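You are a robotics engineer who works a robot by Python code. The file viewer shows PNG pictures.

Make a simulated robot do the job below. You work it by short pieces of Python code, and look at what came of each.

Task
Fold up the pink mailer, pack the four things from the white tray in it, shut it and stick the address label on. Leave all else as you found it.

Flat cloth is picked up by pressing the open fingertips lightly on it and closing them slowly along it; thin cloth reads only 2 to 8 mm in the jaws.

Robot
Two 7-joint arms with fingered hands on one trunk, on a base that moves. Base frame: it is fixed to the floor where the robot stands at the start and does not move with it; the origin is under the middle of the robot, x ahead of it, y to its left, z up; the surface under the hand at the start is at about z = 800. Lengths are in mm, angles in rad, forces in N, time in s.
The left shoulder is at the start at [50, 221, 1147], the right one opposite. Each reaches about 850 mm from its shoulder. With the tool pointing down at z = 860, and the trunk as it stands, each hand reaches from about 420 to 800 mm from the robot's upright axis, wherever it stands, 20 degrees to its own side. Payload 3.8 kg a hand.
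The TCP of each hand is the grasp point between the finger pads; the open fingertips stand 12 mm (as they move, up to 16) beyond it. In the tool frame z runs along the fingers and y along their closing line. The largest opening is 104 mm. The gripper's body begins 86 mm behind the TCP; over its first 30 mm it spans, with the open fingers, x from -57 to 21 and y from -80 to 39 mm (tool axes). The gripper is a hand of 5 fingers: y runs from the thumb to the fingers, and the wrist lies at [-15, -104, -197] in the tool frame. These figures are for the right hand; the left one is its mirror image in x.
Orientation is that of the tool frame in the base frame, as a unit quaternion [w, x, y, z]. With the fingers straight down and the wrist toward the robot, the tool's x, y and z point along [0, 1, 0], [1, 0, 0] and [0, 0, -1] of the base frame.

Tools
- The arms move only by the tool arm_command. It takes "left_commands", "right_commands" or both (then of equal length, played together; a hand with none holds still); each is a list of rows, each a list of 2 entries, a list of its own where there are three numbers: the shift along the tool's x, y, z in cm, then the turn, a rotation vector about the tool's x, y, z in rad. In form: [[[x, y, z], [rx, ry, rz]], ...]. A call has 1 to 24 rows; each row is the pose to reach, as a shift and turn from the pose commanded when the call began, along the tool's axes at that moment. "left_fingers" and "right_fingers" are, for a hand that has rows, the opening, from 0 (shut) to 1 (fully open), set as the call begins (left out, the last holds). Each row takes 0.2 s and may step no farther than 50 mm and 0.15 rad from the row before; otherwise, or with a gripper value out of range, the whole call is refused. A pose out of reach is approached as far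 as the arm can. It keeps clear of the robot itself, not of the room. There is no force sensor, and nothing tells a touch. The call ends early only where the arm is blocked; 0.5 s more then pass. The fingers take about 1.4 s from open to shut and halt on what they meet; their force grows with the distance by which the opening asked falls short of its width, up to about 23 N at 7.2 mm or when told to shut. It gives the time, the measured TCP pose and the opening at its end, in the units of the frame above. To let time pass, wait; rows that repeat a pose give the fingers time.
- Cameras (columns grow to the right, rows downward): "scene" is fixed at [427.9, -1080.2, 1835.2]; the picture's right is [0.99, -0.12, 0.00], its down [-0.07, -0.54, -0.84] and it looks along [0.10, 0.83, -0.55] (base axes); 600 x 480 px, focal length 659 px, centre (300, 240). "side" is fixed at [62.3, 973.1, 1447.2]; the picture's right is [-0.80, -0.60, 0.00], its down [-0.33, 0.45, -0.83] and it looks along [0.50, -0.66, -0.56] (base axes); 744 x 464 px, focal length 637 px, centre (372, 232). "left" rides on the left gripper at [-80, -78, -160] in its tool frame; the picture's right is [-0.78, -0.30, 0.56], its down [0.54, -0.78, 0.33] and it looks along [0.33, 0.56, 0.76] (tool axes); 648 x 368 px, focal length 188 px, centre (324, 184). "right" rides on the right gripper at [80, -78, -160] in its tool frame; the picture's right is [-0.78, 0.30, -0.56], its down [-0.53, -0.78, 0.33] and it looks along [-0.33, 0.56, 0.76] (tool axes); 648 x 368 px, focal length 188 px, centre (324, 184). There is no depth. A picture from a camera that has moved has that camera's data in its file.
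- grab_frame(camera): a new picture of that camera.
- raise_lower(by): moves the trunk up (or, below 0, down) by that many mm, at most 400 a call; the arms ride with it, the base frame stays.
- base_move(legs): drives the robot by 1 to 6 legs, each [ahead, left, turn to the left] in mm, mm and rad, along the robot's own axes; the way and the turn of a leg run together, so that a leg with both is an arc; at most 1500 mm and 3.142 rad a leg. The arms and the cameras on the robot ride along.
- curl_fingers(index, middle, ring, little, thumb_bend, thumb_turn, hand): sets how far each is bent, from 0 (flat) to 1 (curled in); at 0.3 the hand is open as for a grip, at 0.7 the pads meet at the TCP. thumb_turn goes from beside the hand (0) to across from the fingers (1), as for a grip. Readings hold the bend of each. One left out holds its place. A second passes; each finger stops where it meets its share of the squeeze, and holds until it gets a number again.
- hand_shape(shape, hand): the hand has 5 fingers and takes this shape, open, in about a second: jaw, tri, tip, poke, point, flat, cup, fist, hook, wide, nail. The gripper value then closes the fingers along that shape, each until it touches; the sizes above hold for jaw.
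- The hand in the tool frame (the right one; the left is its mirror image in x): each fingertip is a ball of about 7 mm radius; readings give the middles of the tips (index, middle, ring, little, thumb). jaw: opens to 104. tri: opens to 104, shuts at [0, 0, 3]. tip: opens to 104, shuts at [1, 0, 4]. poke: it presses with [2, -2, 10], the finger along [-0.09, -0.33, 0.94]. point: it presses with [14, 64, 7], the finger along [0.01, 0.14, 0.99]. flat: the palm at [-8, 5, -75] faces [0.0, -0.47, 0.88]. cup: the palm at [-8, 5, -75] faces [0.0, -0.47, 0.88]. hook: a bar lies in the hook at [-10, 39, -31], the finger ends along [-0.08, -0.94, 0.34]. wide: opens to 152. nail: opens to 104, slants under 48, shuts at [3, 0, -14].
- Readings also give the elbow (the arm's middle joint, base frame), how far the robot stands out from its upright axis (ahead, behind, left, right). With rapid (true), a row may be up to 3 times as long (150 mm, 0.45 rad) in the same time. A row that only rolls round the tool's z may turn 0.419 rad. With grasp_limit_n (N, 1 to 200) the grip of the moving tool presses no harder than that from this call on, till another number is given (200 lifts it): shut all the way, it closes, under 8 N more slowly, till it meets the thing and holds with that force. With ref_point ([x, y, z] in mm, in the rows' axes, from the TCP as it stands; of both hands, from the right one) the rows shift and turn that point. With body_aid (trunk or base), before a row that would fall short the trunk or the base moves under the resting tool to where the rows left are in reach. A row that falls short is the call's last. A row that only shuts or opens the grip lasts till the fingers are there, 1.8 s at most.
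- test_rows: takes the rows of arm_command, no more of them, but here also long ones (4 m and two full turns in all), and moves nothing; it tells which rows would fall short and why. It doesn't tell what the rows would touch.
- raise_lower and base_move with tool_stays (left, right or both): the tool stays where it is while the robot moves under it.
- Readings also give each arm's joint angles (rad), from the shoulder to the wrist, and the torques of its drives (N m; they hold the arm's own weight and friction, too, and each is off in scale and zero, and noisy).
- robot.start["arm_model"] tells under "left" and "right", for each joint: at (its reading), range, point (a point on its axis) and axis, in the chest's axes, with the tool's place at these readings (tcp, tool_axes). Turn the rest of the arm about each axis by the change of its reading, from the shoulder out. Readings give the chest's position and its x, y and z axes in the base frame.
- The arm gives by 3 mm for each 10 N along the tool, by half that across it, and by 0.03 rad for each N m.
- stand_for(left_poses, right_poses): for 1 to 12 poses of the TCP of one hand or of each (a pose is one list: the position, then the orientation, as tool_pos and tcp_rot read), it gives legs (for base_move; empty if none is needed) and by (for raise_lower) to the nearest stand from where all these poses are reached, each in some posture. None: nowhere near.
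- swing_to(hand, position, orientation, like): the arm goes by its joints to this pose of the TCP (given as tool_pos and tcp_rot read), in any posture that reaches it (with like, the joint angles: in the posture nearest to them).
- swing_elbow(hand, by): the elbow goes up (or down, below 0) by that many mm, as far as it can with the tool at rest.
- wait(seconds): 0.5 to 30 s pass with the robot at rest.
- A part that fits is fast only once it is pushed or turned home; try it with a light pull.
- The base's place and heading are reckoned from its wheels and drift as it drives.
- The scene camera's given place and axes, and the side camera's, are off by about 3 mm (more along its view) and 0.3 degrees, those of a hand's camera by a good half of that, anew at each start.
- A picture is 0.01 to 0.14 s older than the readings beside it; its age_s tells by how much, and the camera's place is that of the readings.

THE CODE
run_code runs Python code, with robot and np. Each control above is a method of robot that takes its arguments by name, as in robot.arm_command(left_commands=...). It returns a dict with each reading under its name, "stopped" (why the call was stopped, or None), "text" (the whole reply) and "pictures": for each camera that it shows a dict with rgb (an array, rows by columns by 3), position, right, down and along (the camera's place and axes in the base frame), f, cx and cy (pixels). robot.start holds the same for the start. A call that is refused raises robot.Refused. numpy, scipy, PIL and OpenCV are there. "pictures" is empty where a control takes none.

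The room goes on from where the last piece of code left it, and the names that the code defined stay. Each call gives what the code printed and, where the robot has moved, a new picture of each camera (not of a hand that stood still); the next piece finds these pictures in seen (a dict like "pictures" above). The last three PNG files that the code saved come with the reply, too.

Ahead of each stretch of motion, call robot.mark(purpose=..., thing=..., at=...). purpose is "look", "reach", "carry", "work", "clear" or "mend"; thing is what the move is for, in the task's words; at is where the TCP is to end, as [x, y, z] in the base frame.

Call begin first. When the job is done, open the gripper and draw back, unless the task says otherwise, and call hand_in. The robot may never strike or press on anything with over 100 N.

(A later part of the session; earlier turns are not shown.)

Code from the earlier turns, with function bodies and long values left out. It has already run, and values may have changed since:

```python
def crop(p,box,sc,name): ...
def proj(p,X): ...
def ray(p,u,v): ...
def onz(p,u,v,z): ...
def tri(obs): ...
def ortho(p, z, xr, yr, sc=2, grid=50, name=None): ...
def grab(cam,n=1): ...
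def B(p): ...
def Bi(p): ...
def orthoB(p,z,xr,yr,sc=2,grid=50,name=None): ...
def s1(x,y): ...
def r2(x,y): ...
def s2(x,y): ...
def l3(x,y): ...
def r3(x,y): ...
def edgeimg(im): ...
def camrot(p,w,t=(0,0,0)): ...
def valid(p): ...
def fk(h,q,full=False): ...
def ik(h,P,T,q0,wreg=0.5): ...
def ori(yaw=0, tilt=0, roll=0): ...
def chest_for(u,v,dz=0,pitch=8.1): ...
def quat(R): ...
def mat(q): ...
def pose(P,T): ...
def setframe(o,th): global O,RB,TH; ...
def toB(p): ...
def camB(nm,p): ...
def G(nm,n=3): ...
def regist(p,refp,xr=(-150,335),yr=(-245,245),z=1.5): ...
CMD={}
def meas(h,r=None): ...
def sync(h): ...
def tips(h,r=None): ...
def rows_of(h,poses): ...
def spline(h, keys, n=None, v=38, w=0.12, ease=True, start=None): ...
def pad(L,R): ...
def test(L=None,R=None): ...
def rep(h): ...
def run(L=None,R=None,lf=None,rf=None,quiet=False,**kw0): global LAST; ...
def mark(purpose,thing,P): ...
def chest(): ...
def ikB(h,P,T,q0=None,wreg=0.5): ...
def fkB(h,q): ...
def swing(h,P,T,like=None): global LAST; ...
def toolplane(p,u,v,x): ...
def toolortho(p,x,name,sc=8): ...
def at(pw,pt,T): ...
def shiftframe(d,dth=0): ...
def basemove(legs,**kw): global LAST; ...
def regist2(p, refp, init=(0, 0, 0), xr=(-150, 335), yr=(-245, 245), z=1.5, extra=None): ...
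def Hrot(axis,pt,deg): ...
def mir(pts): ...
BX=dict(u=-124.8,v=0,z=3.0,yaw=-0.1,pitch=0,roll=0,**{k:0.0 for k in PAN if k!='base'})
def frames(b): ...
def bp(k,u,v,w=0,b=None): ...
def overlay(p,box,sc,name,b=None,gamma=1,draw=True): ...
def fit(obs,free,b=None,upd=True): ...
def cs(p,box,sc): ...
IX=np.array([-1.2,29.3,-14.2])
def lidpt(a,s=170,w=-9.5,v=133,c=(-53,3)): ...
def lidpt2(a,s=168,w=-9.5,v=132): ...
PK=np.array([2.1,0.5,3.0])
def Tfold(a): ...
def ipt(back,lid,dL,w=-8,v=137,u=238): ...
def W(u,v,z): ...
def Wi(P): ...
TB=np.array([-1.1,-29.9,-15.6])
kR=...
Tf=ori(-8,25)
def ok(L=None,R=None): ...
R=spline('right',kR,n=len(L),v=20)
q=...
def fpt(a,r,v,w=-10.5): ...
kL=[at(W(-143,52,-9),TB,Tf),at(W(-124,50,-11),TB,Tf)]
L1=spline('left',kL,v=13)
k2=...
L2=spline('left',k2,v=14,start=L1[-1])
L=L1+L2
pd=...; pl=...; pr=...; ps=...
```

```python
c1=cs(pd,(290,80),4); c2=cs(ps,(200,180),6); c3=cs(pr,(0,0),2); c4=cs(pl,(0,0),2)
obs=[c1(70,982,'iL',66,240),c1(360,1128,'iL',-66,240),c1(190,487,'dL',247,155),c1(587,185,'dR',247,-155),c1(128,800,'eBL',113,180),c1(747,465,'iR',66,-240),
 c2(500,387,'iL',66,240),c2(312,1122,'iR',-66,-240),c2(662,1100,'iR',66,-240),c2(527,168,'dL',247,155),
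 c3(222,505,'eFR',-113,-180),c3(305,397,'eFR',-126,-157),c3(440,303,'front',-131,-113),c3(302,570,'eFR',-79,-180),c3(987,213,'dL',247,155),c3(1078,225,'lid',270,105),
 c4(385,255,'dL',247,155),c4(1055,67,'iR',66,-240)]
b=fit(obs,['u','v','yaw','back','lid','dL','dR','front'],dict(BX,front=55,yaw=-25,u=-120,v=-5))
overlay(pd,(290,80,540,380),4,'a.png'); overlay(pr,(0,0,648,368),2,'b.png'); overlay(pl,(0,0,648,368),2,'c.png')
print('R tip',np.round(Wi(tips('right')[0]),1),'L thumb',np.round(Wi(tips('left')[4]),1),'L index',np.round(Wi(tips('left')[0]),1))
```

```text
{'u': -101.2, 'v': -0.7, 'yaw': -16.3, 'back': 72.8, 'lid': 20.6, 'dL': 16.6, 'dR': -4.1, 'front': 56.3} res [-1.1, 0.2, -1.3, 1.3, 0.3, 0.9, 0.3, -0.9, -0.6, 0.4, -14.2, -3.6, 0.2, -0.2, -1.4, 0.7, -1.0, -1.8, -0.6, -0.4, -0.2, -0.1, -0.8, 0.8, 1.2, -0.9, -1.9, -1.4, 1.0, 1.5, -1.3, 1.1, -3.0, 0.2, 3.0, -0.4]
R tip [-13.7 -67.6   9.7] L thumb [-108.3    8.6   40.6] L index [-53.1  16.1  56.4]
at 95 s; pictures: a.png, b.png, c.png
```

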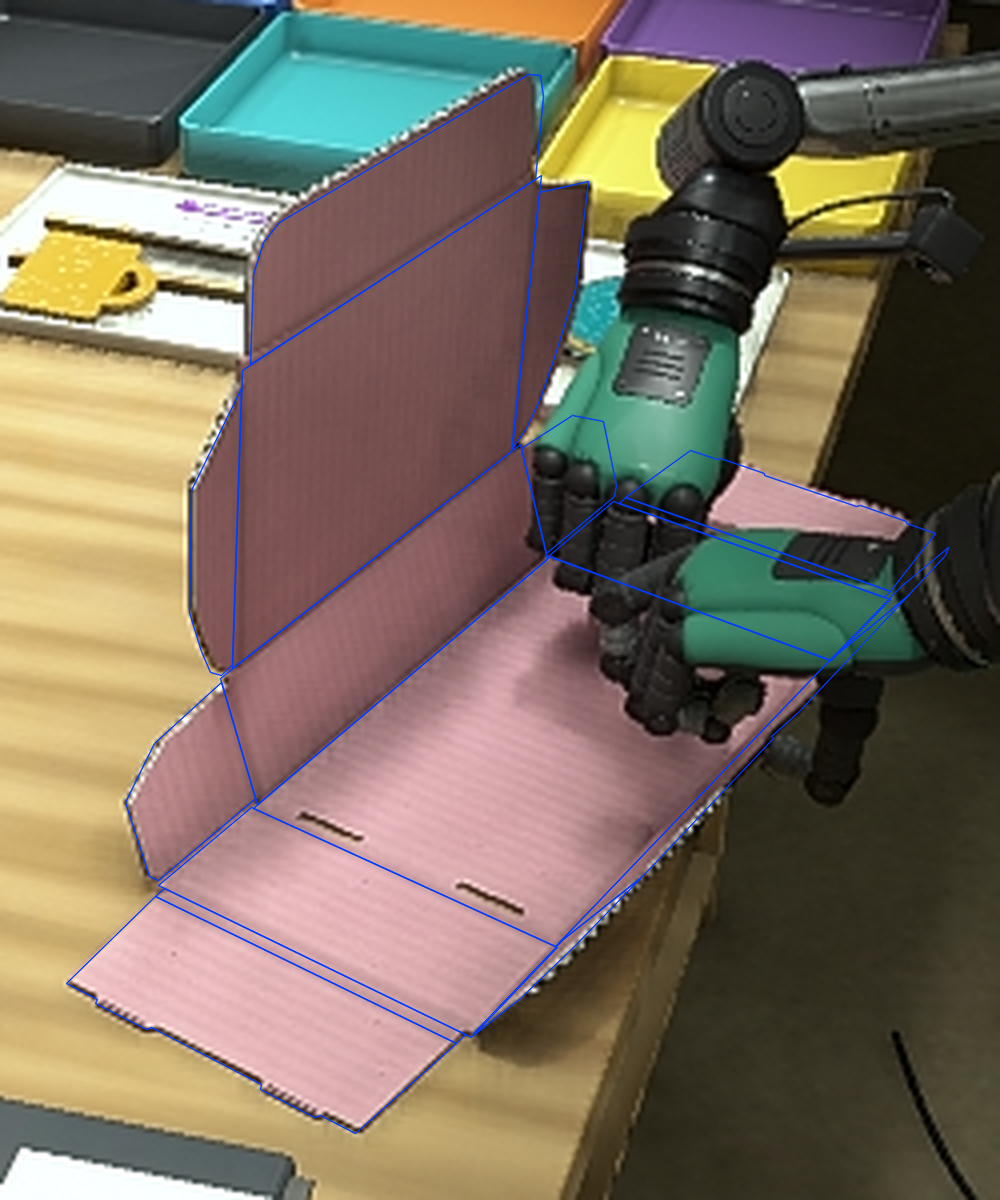

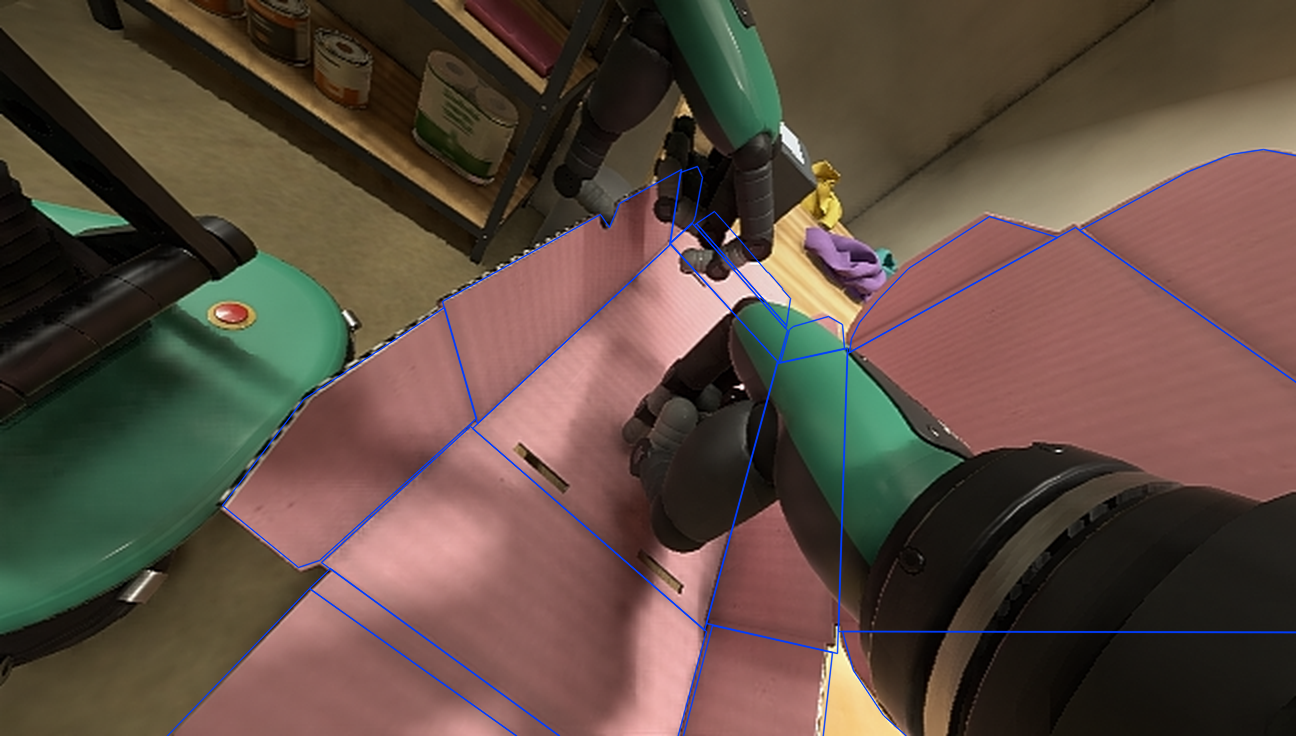

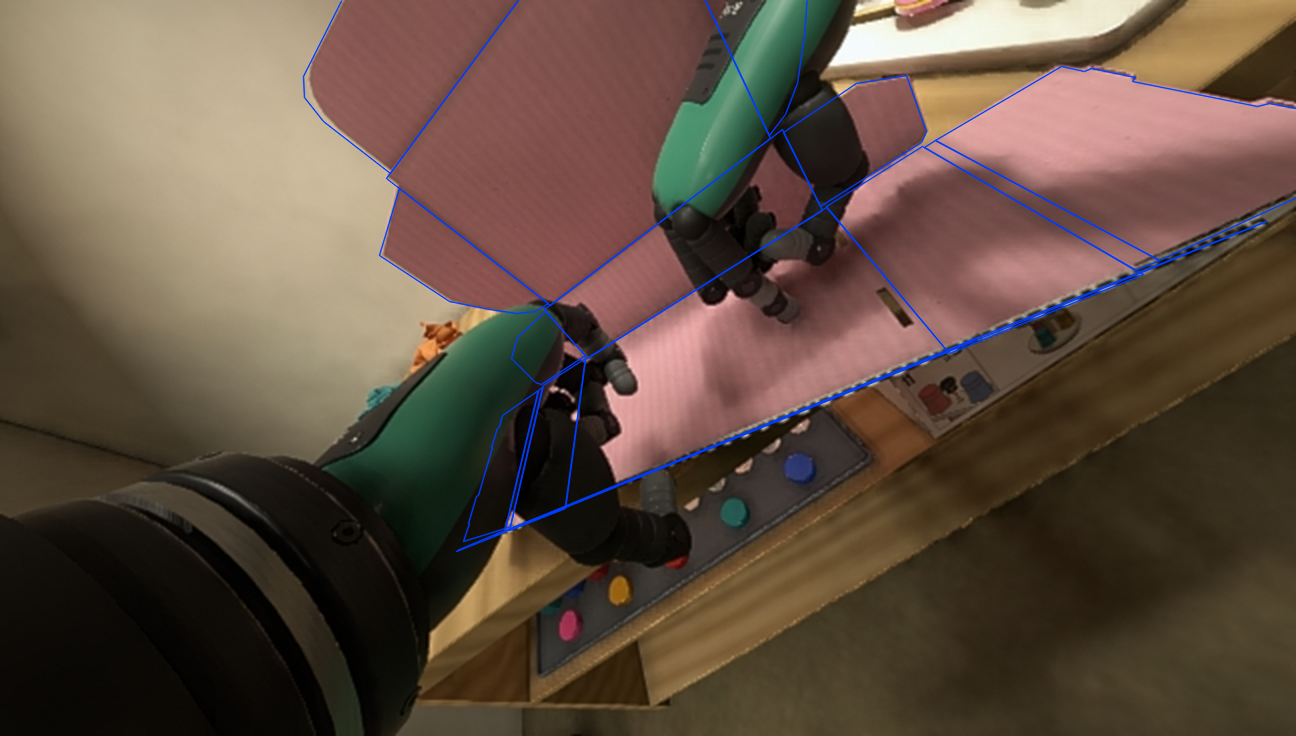

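```python
BX.update(dR=-3)
Tr=ori(74,25)
# L eases back
kL=[at(fpt(42,50,18),TB,ori(-8,20)),at(fpt(28,50,32),TB,ori(-8,24))]
La=spline('left',kL,n=3,v=14)
P0,T0=meas('right')
kR=[(P0+[0,0,6],T0),at(W(8,-42,20),PK,ori(80,19)),at(W(20,-27,12),PK,Tr),at(W(20,-27,1.5),PK,Tr)]
Rb=spline('right',kR,v=16)
L=La+[La[-1]]*(len(Rb)-1); R=[CMD['right']]*2+Rb
print(len(L),len(R))
if ok(L,R):
    mark('mend','pink mailer: hold the base nearer the push line',kR[-1][0])
    run(L,R)
    ps=G('scene'); pd=G('side'); pl=G('left'); pr=G('right')
    b=dict(BX,front=34)
    overlay(pr,(0,0,648,368),2,'a.png',b)
    overlay(pd,(290,80,540,380),4,'b.png',b)
    overlay(pl,(0,0,648,368),2,'c.png',b)
```

```text
9 9
EXTRA ["left joints allow a turn about the tool's z of: [1.571, -2.094]", "right joints allow a turn about the tool's z of: [2.269, -1.92]"]
left P [-176.5   60.6   14.4] err [-1.5  0.2 -0.7] rot [-0.005  0.001 -0.006] w 43.8 elbow [-498.  394.  201.]
   q [0.379, 0.723, -1.143, 2.051, -0.447, -1.044, 1.339] tau [8.04, 0.35, 3.48, 5.97, -1.41, 0.27, 0.1]
   tips tool [[-0.7, 29.4, -14.2], [9.6, -4.0, -46.6], [24.4, -6.1, -55.4], [35.9, -8.7, -60.7], [-1.1, -29.7, -14.6]]
   index [-155.7   56.9   39.3] thumb [-209.4   64.3   15.7]
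right P [-89.  -34.8  10.3] err [-0.9 -0.4  6.3] rot [ 0.009 -0.004  0.002] w 0.0 elbow [-423. -335.  196.]
   q [0.581, 0.452, -0.688, 1.285, 1.67, -0.894, -1.279] tau [10.2, 3.73, 3.43, 3.03, -0.47, 0.28, -0.02]
   tips tool [[2.9, -1.2, 1.8], [-9.2, -3.7, -47.3], [-25.1, -7.5, -56.3], [-37.6, -8.5, -60.9], [5.9, -4.1, -40.6]]
   index [-91.8 -34.3   8.2] thumb [-100.5  -53.6   45.2]
at 97 s; pictures: scene, right, left, side, a.png, b.png, c.png
```

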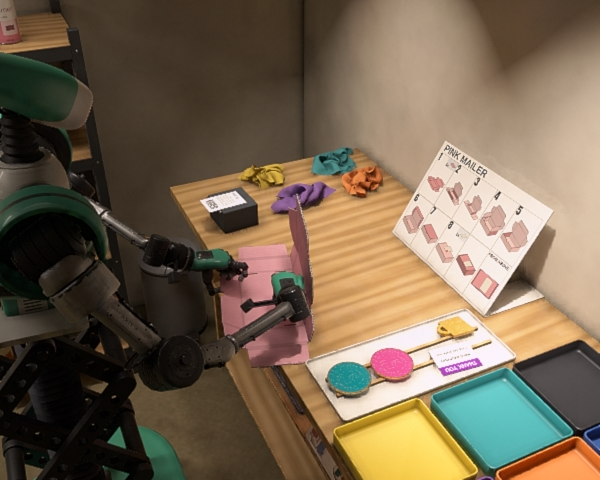

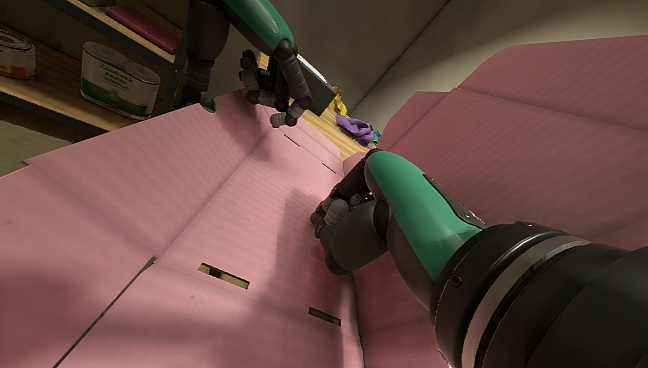

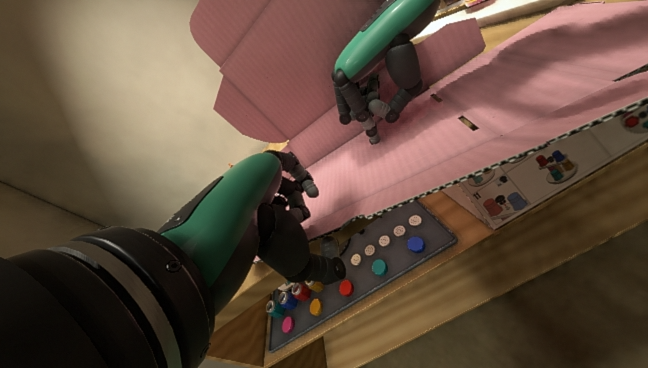

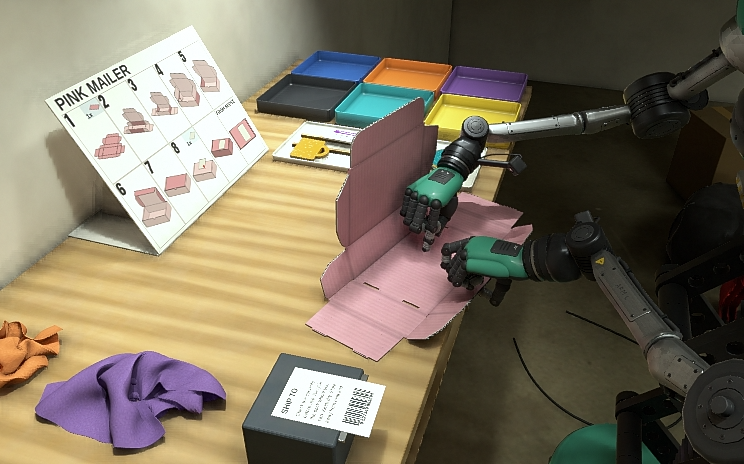

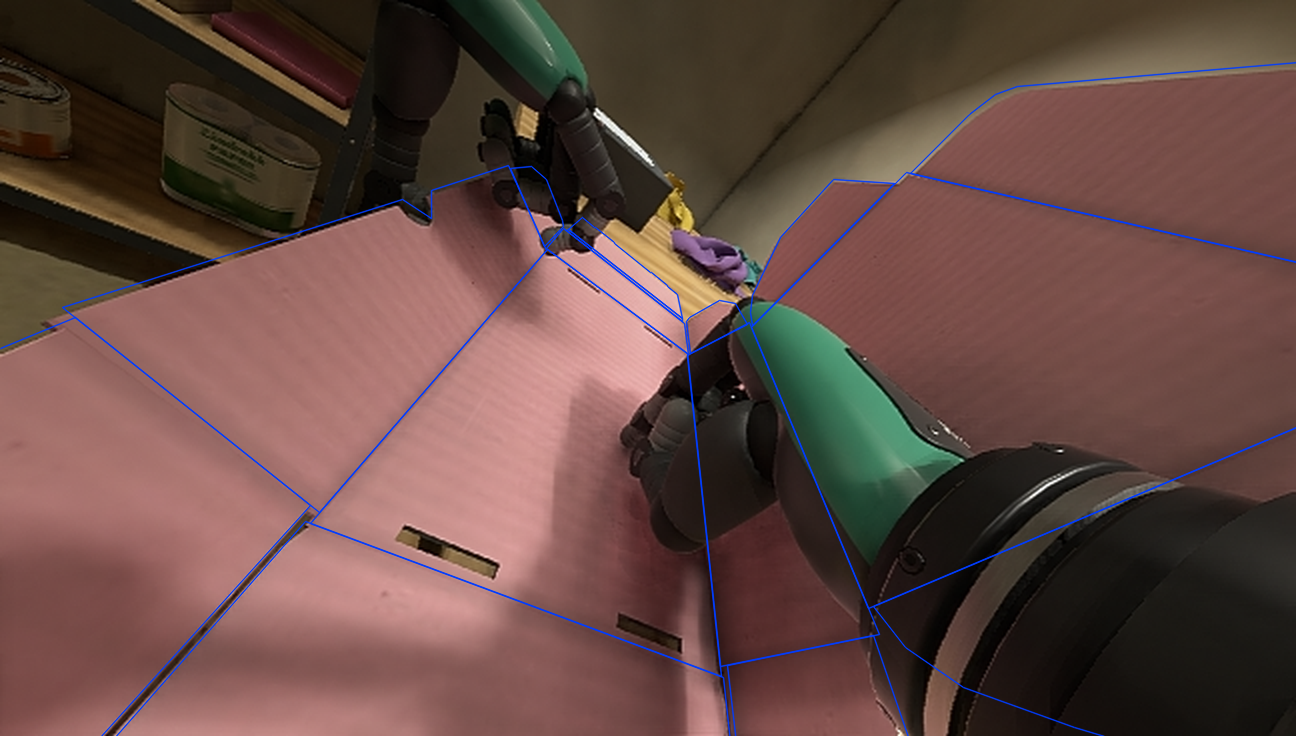

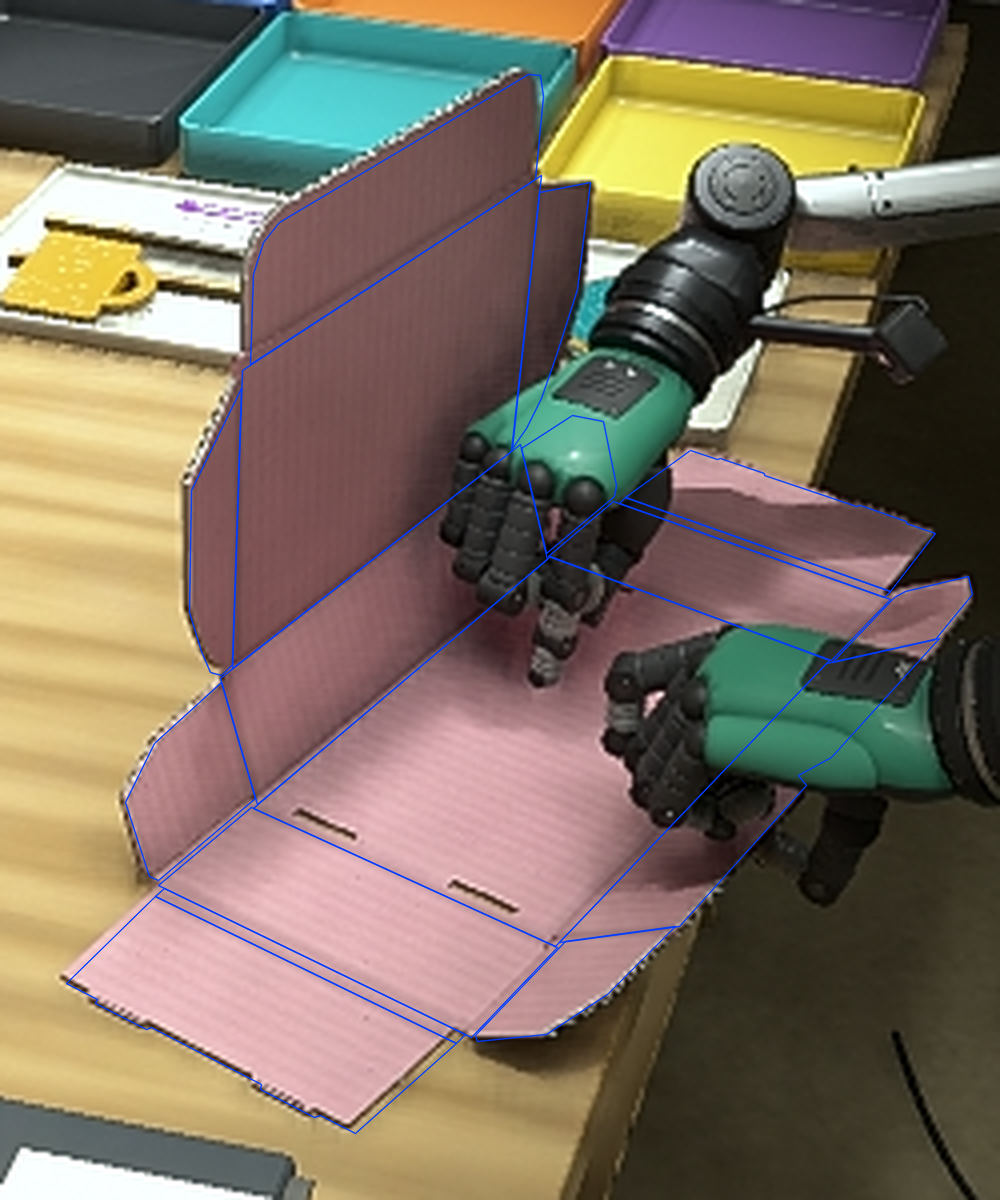

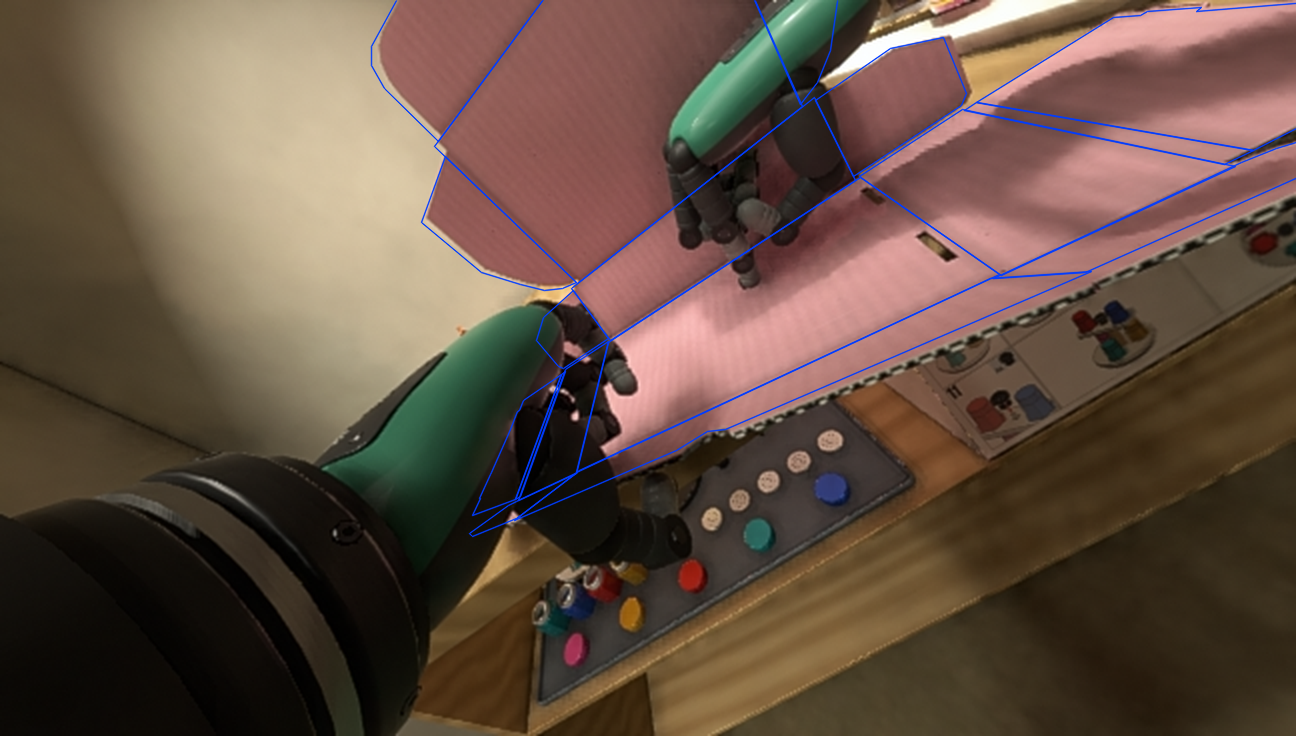

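```python
BX.update(u=-99.8,v=-1.5,yaw=-16.8,front=30)
def mask_pink(p):
    r=p['rgb'].astype(float); return (r[...,0]>r[...,1]*1.13)&(r[...,2]>r[...,1]*0.97)&(r[...,0]>90)
def moved(p0,p1,box):
    a=mask_pink(p0)[box[1]:box[3],box[0]:box[2]]; b=mask_pink(p1)[box[1]:box[3],box[0]:box[2]]
    return int((a^b).sum())
pd0=pd
k2=[at(fpt(a,r,32),TB,ori(-8,t)) for a,r,t in [(45,50,24),(62,50,24),(80,49,23),(95,48,22)]]
L=spline('left',k2,v=14)
k3=[at(fpt(a,r,32),TB,ori(-8,t)) for a,r,t in [(110,47,20),(125,46,18),(139,46,16)]]
mark('work','pink mailer: fold the front wall up',k3[-1][0])
run(L)
pd=G('side',1); m=moved(pd0,pd,(300,320,385,365)); print('moved',m)
if m<250:
    L=spline('left',k3,v=13); run(L)
ps=G('scene'); pd=G('side'); pl=G('left'); pr=G('right')
b=dict(BX,front=136)
overlay(pr,(0,0,648,368),2,'a.png',b)
overlay(pd,(290,80,540,380),4,'b.png',b)
overlay(pl,(0,0,648,368),2,'c.png',b)
```

```text
EXTRA ["left joints allow a turn about the tool's z of: [1.222, -1.92]"]
left P [-134.4   50.3   47. ] err [-2.3  2.2 -1.5] rot [-0.002  0.    -0.007] w 43.3 elbow [-462.  375.  202.]
   q [0.499, 0.653, -1.091, 2.007, -0.246, -1.079, 1.194] tau [12.63, -1.65, 4.87, 7.45, -2.07, 1.07, 0.41]
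   tips tool [[-0.7, 29.4, -14.2], [9.6, -4.0, -46.6], [24.4, -6.1, -55.4], [35.9, -8.7, -60.7], [-0.9, -31.2, -14.5]]
   index [-112.8   46.5   71.2] thumb [-168.5   54.5   48.8]
moved 280
at 99 s; pictures: scene, left, side, a.png, b.png, c.png
```

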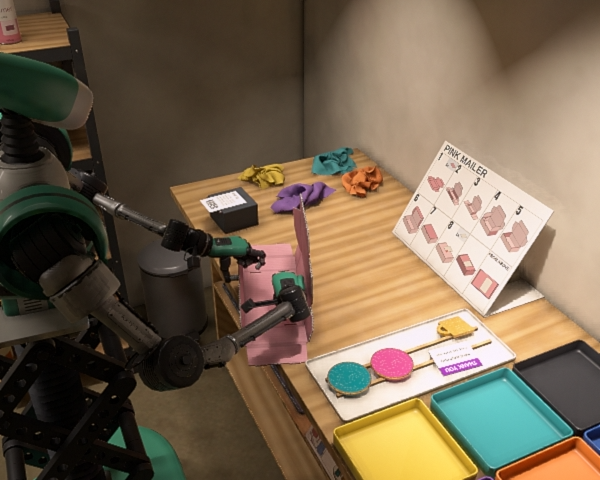

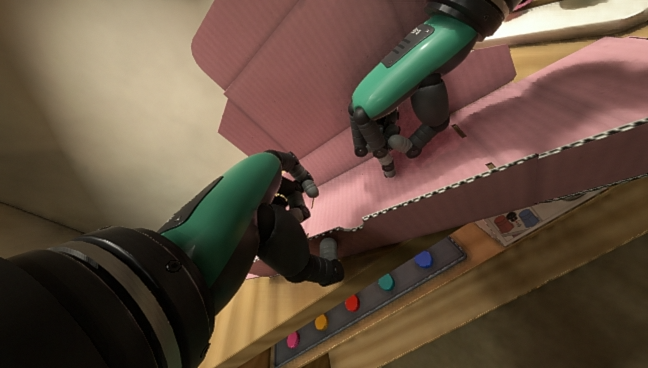

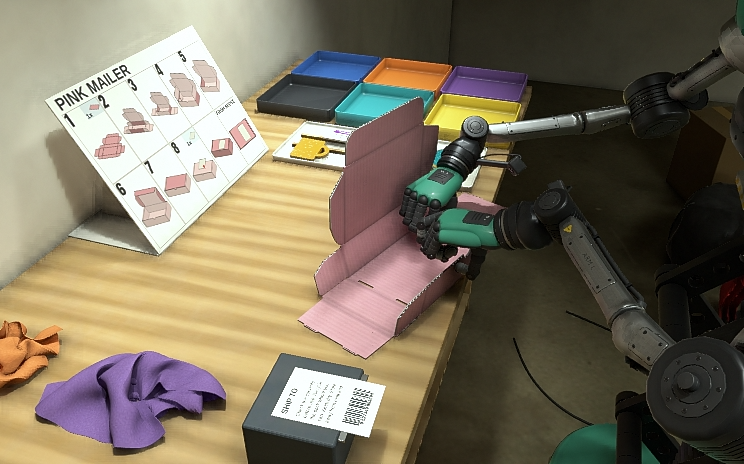

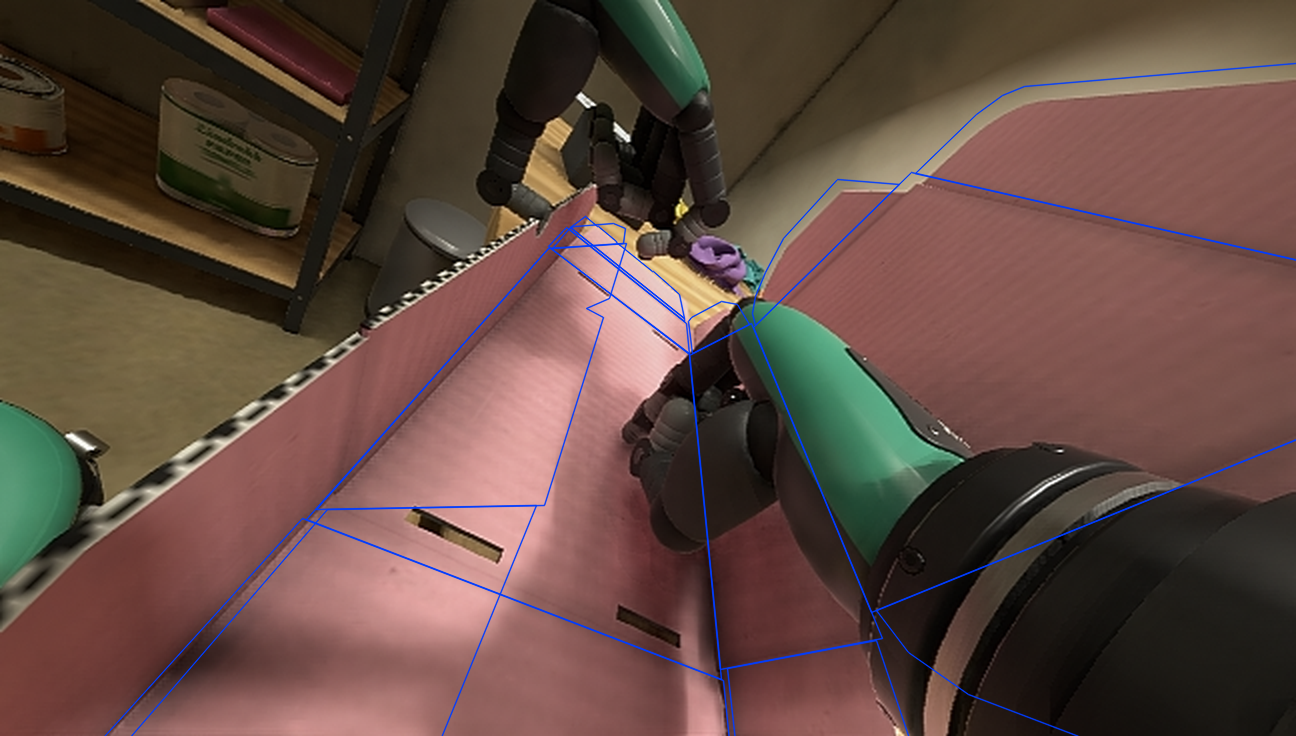

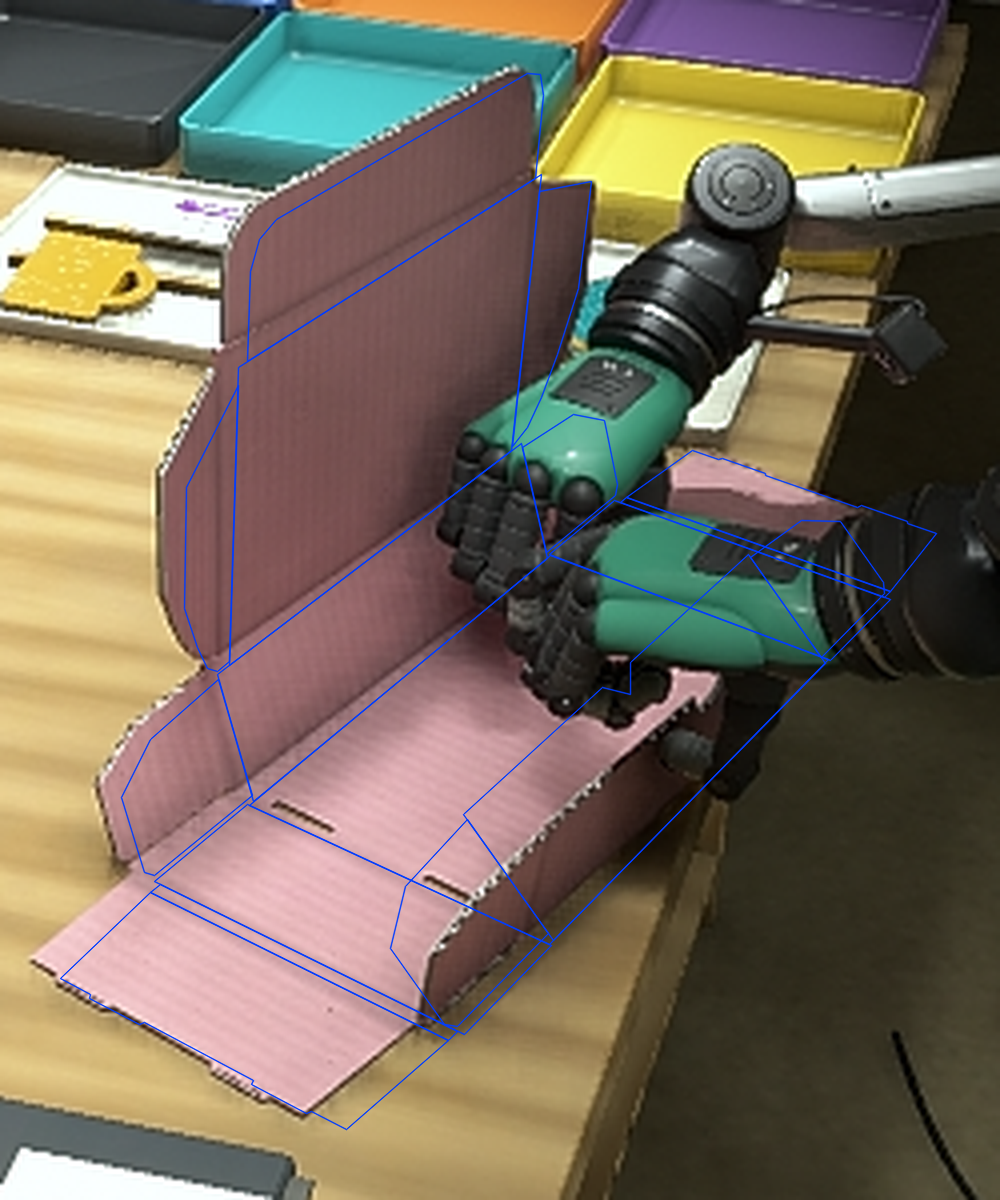

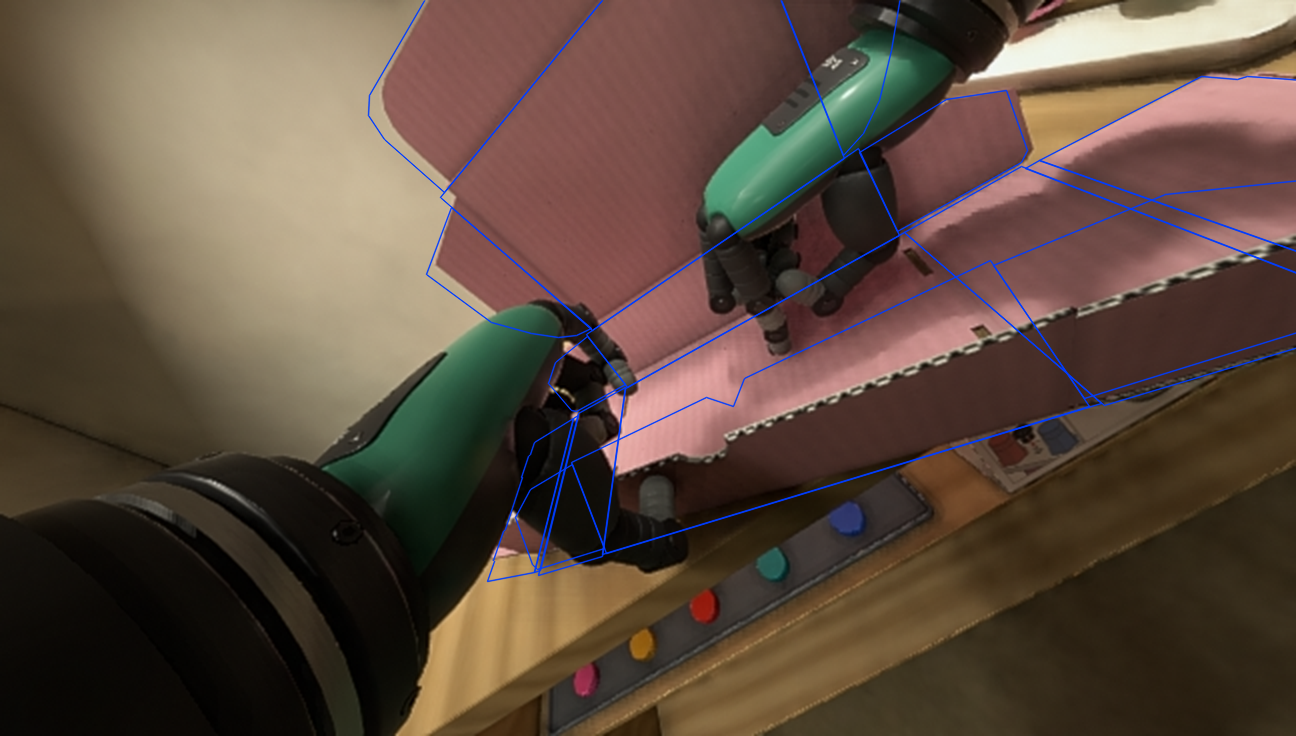

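```python
c1=cs(pd,(290,80),4); c3=cs(pr,(0,0),2); c4=cs(pl,(0,0),2)
obs=[c1(32,962,'iL',66,240),c1(303,1114,'iL',-66,240),c1(158,472,'dL',247,155),c1(591,183,'dR',247,-155),c1(98,780,'eBL',113,180),c1(695,452,'iR',66,-240),c1(427,963,'eFL',-113,180),c1(418,1015,'eFL',-79,180),
 c3(840,191,'dL',247,155),c3(920,183,'lid',270,105),c3(365,328,'front',-131,-113),
 c4(437,265,'dL',247,155),c4(1200,76,'iR',66,-240),c4(1010,90,'eBR',113,-180),c4(1075,312,'front',-131,-113),c4(727,436,'front',-131,-11)]
b=fit(obs,['u','v','yaw','back','lid','dL','dR','front'],dict(BX,front=85,yaw=-19))
overlay(pd,(290,80,540,380),4,'a.png'); overlay(pl,(0,0,648,368),2,'c.png')
print('R tip',np.round(Wi(tips('right')[0]),1),'L thumb',np.round(Wi(tips('left')[4]),1),'L index',np.round(Wi(tips('left')[0]),1)); rep('right')
```

```text
{'u': -91.5, 'v': -1.8, 'yaw': -18.9, 'back': 73.1, 'lid': 21.1, 'dL': 15.9, 'dR': -2.6, 'front': 78.9} res [-1.2, -0.7, -0.8, 0.5, 0.8, 1.2, 0.2, -0.6, -0.9, 0.5, -0.4, -0.4, 2.1, -1.8, 0.1, 0.6, 3.4, -0.1, -0.4, 0.0, 2.0, -0.5, -1.4, 0.8, 1.6, -0.1, -1.8, -1.1, 1.4, -0.4, 0.1, 2.5]
R tip [ 12.6 -27.8   8.5] L thumb [-91.1  28.3  48.8] L index [-35.8  38.8  71.2]
right P [-87.5 -34.7  11.2] err [ 0.5 -0.2  7.2] rot [ 0.003 -0.007 -0.005] w 0.0 elbow [-423. -335.  196.]
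   q [0.581, 0.452, -0.686, 1.283, 1.669, -0.89, -1.281] tau [9.32, 1.32, 1.5, 3.73, 0.04, -0.54, 0.23]
   tips tool [[1.7, 0.7, 3.3], [-9.2, -3.7, -47.3], [-25.1, -7.5, -56.3], [-37.6, -8.5, -60.9], [5.3, -3.1, -40.7]]
   index [-88.6 -32.2   8.5] thumb [-98.5 -52.5  46.6]
at 99 s; pictures: a.png, c.png
```

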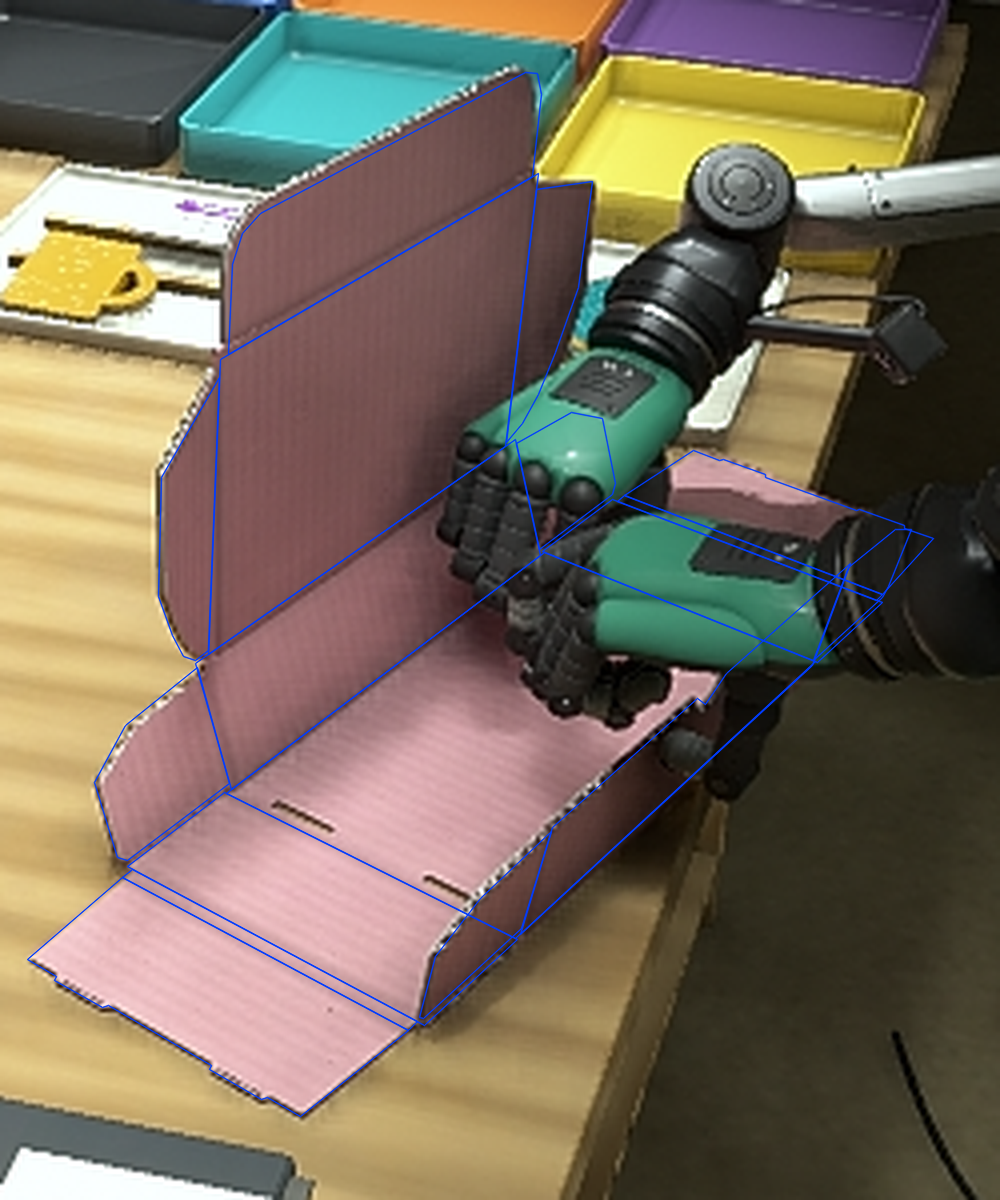

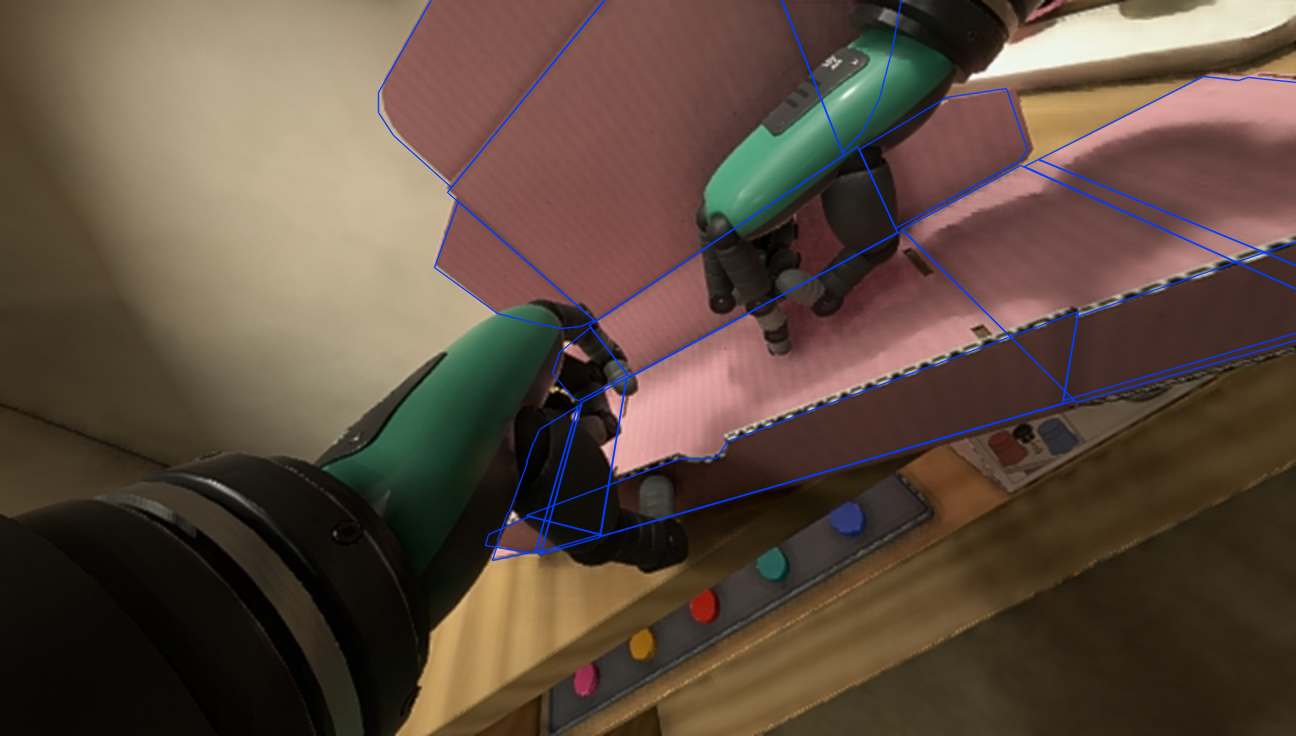

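```python
k3=[at(fpt(a,48,28)+[du*np.cos(np.radians(-19)),du*np.sin(np.radians(-19)),0],TB,ori(-8,t)) for a,du,t in [(95,3,21),(110,5,20),(125,6,18),(139,6,16)]]
L=spline('left',k3,n=5,v=20); print(len(L))
run(L)
ps=G('scene'); pd=G('side'); pl=G('left'); pr=G('right')
b=dict(BX,front=136)
overlay(pr,(0,0,648,368),2,'a.png',b)
overlay(pd,(280,80,530,380),4,'b.png',b)
overlay(pl,(0,0,648,368),2,'c.png',b)
```

```text
5
EXTRA ["left joints allow a turn about the tool's z of: [1.047, -2.094]"]
left P [-86.7  32.3  36.9] err [-2.5 -0.7  1.2] rot [-0.003  0.001 -0.004] w 44.0 elbow [-421.  340.  203.]
   q [0.639, 0.518, -1.082, 1.792, -0.038, -1.073, 1.075] tau [13.45, -1.26, 4.6, 5.09, -1.63, 0.72, 0.28]
   tips tool [[-0.7, 29.4, -14.2], [9.6, -4.0, -46.6], [24.4, -6.1, -55.4], [35.9, -8.7, -60.7], [-1.8, -29.5, -14.8]]
   index [-62.7  28.2  58.6] thumb [-119.1   35.2   43. ]
at 100 s; pictures: scene, left, side, a.png, b.png, c.png
```

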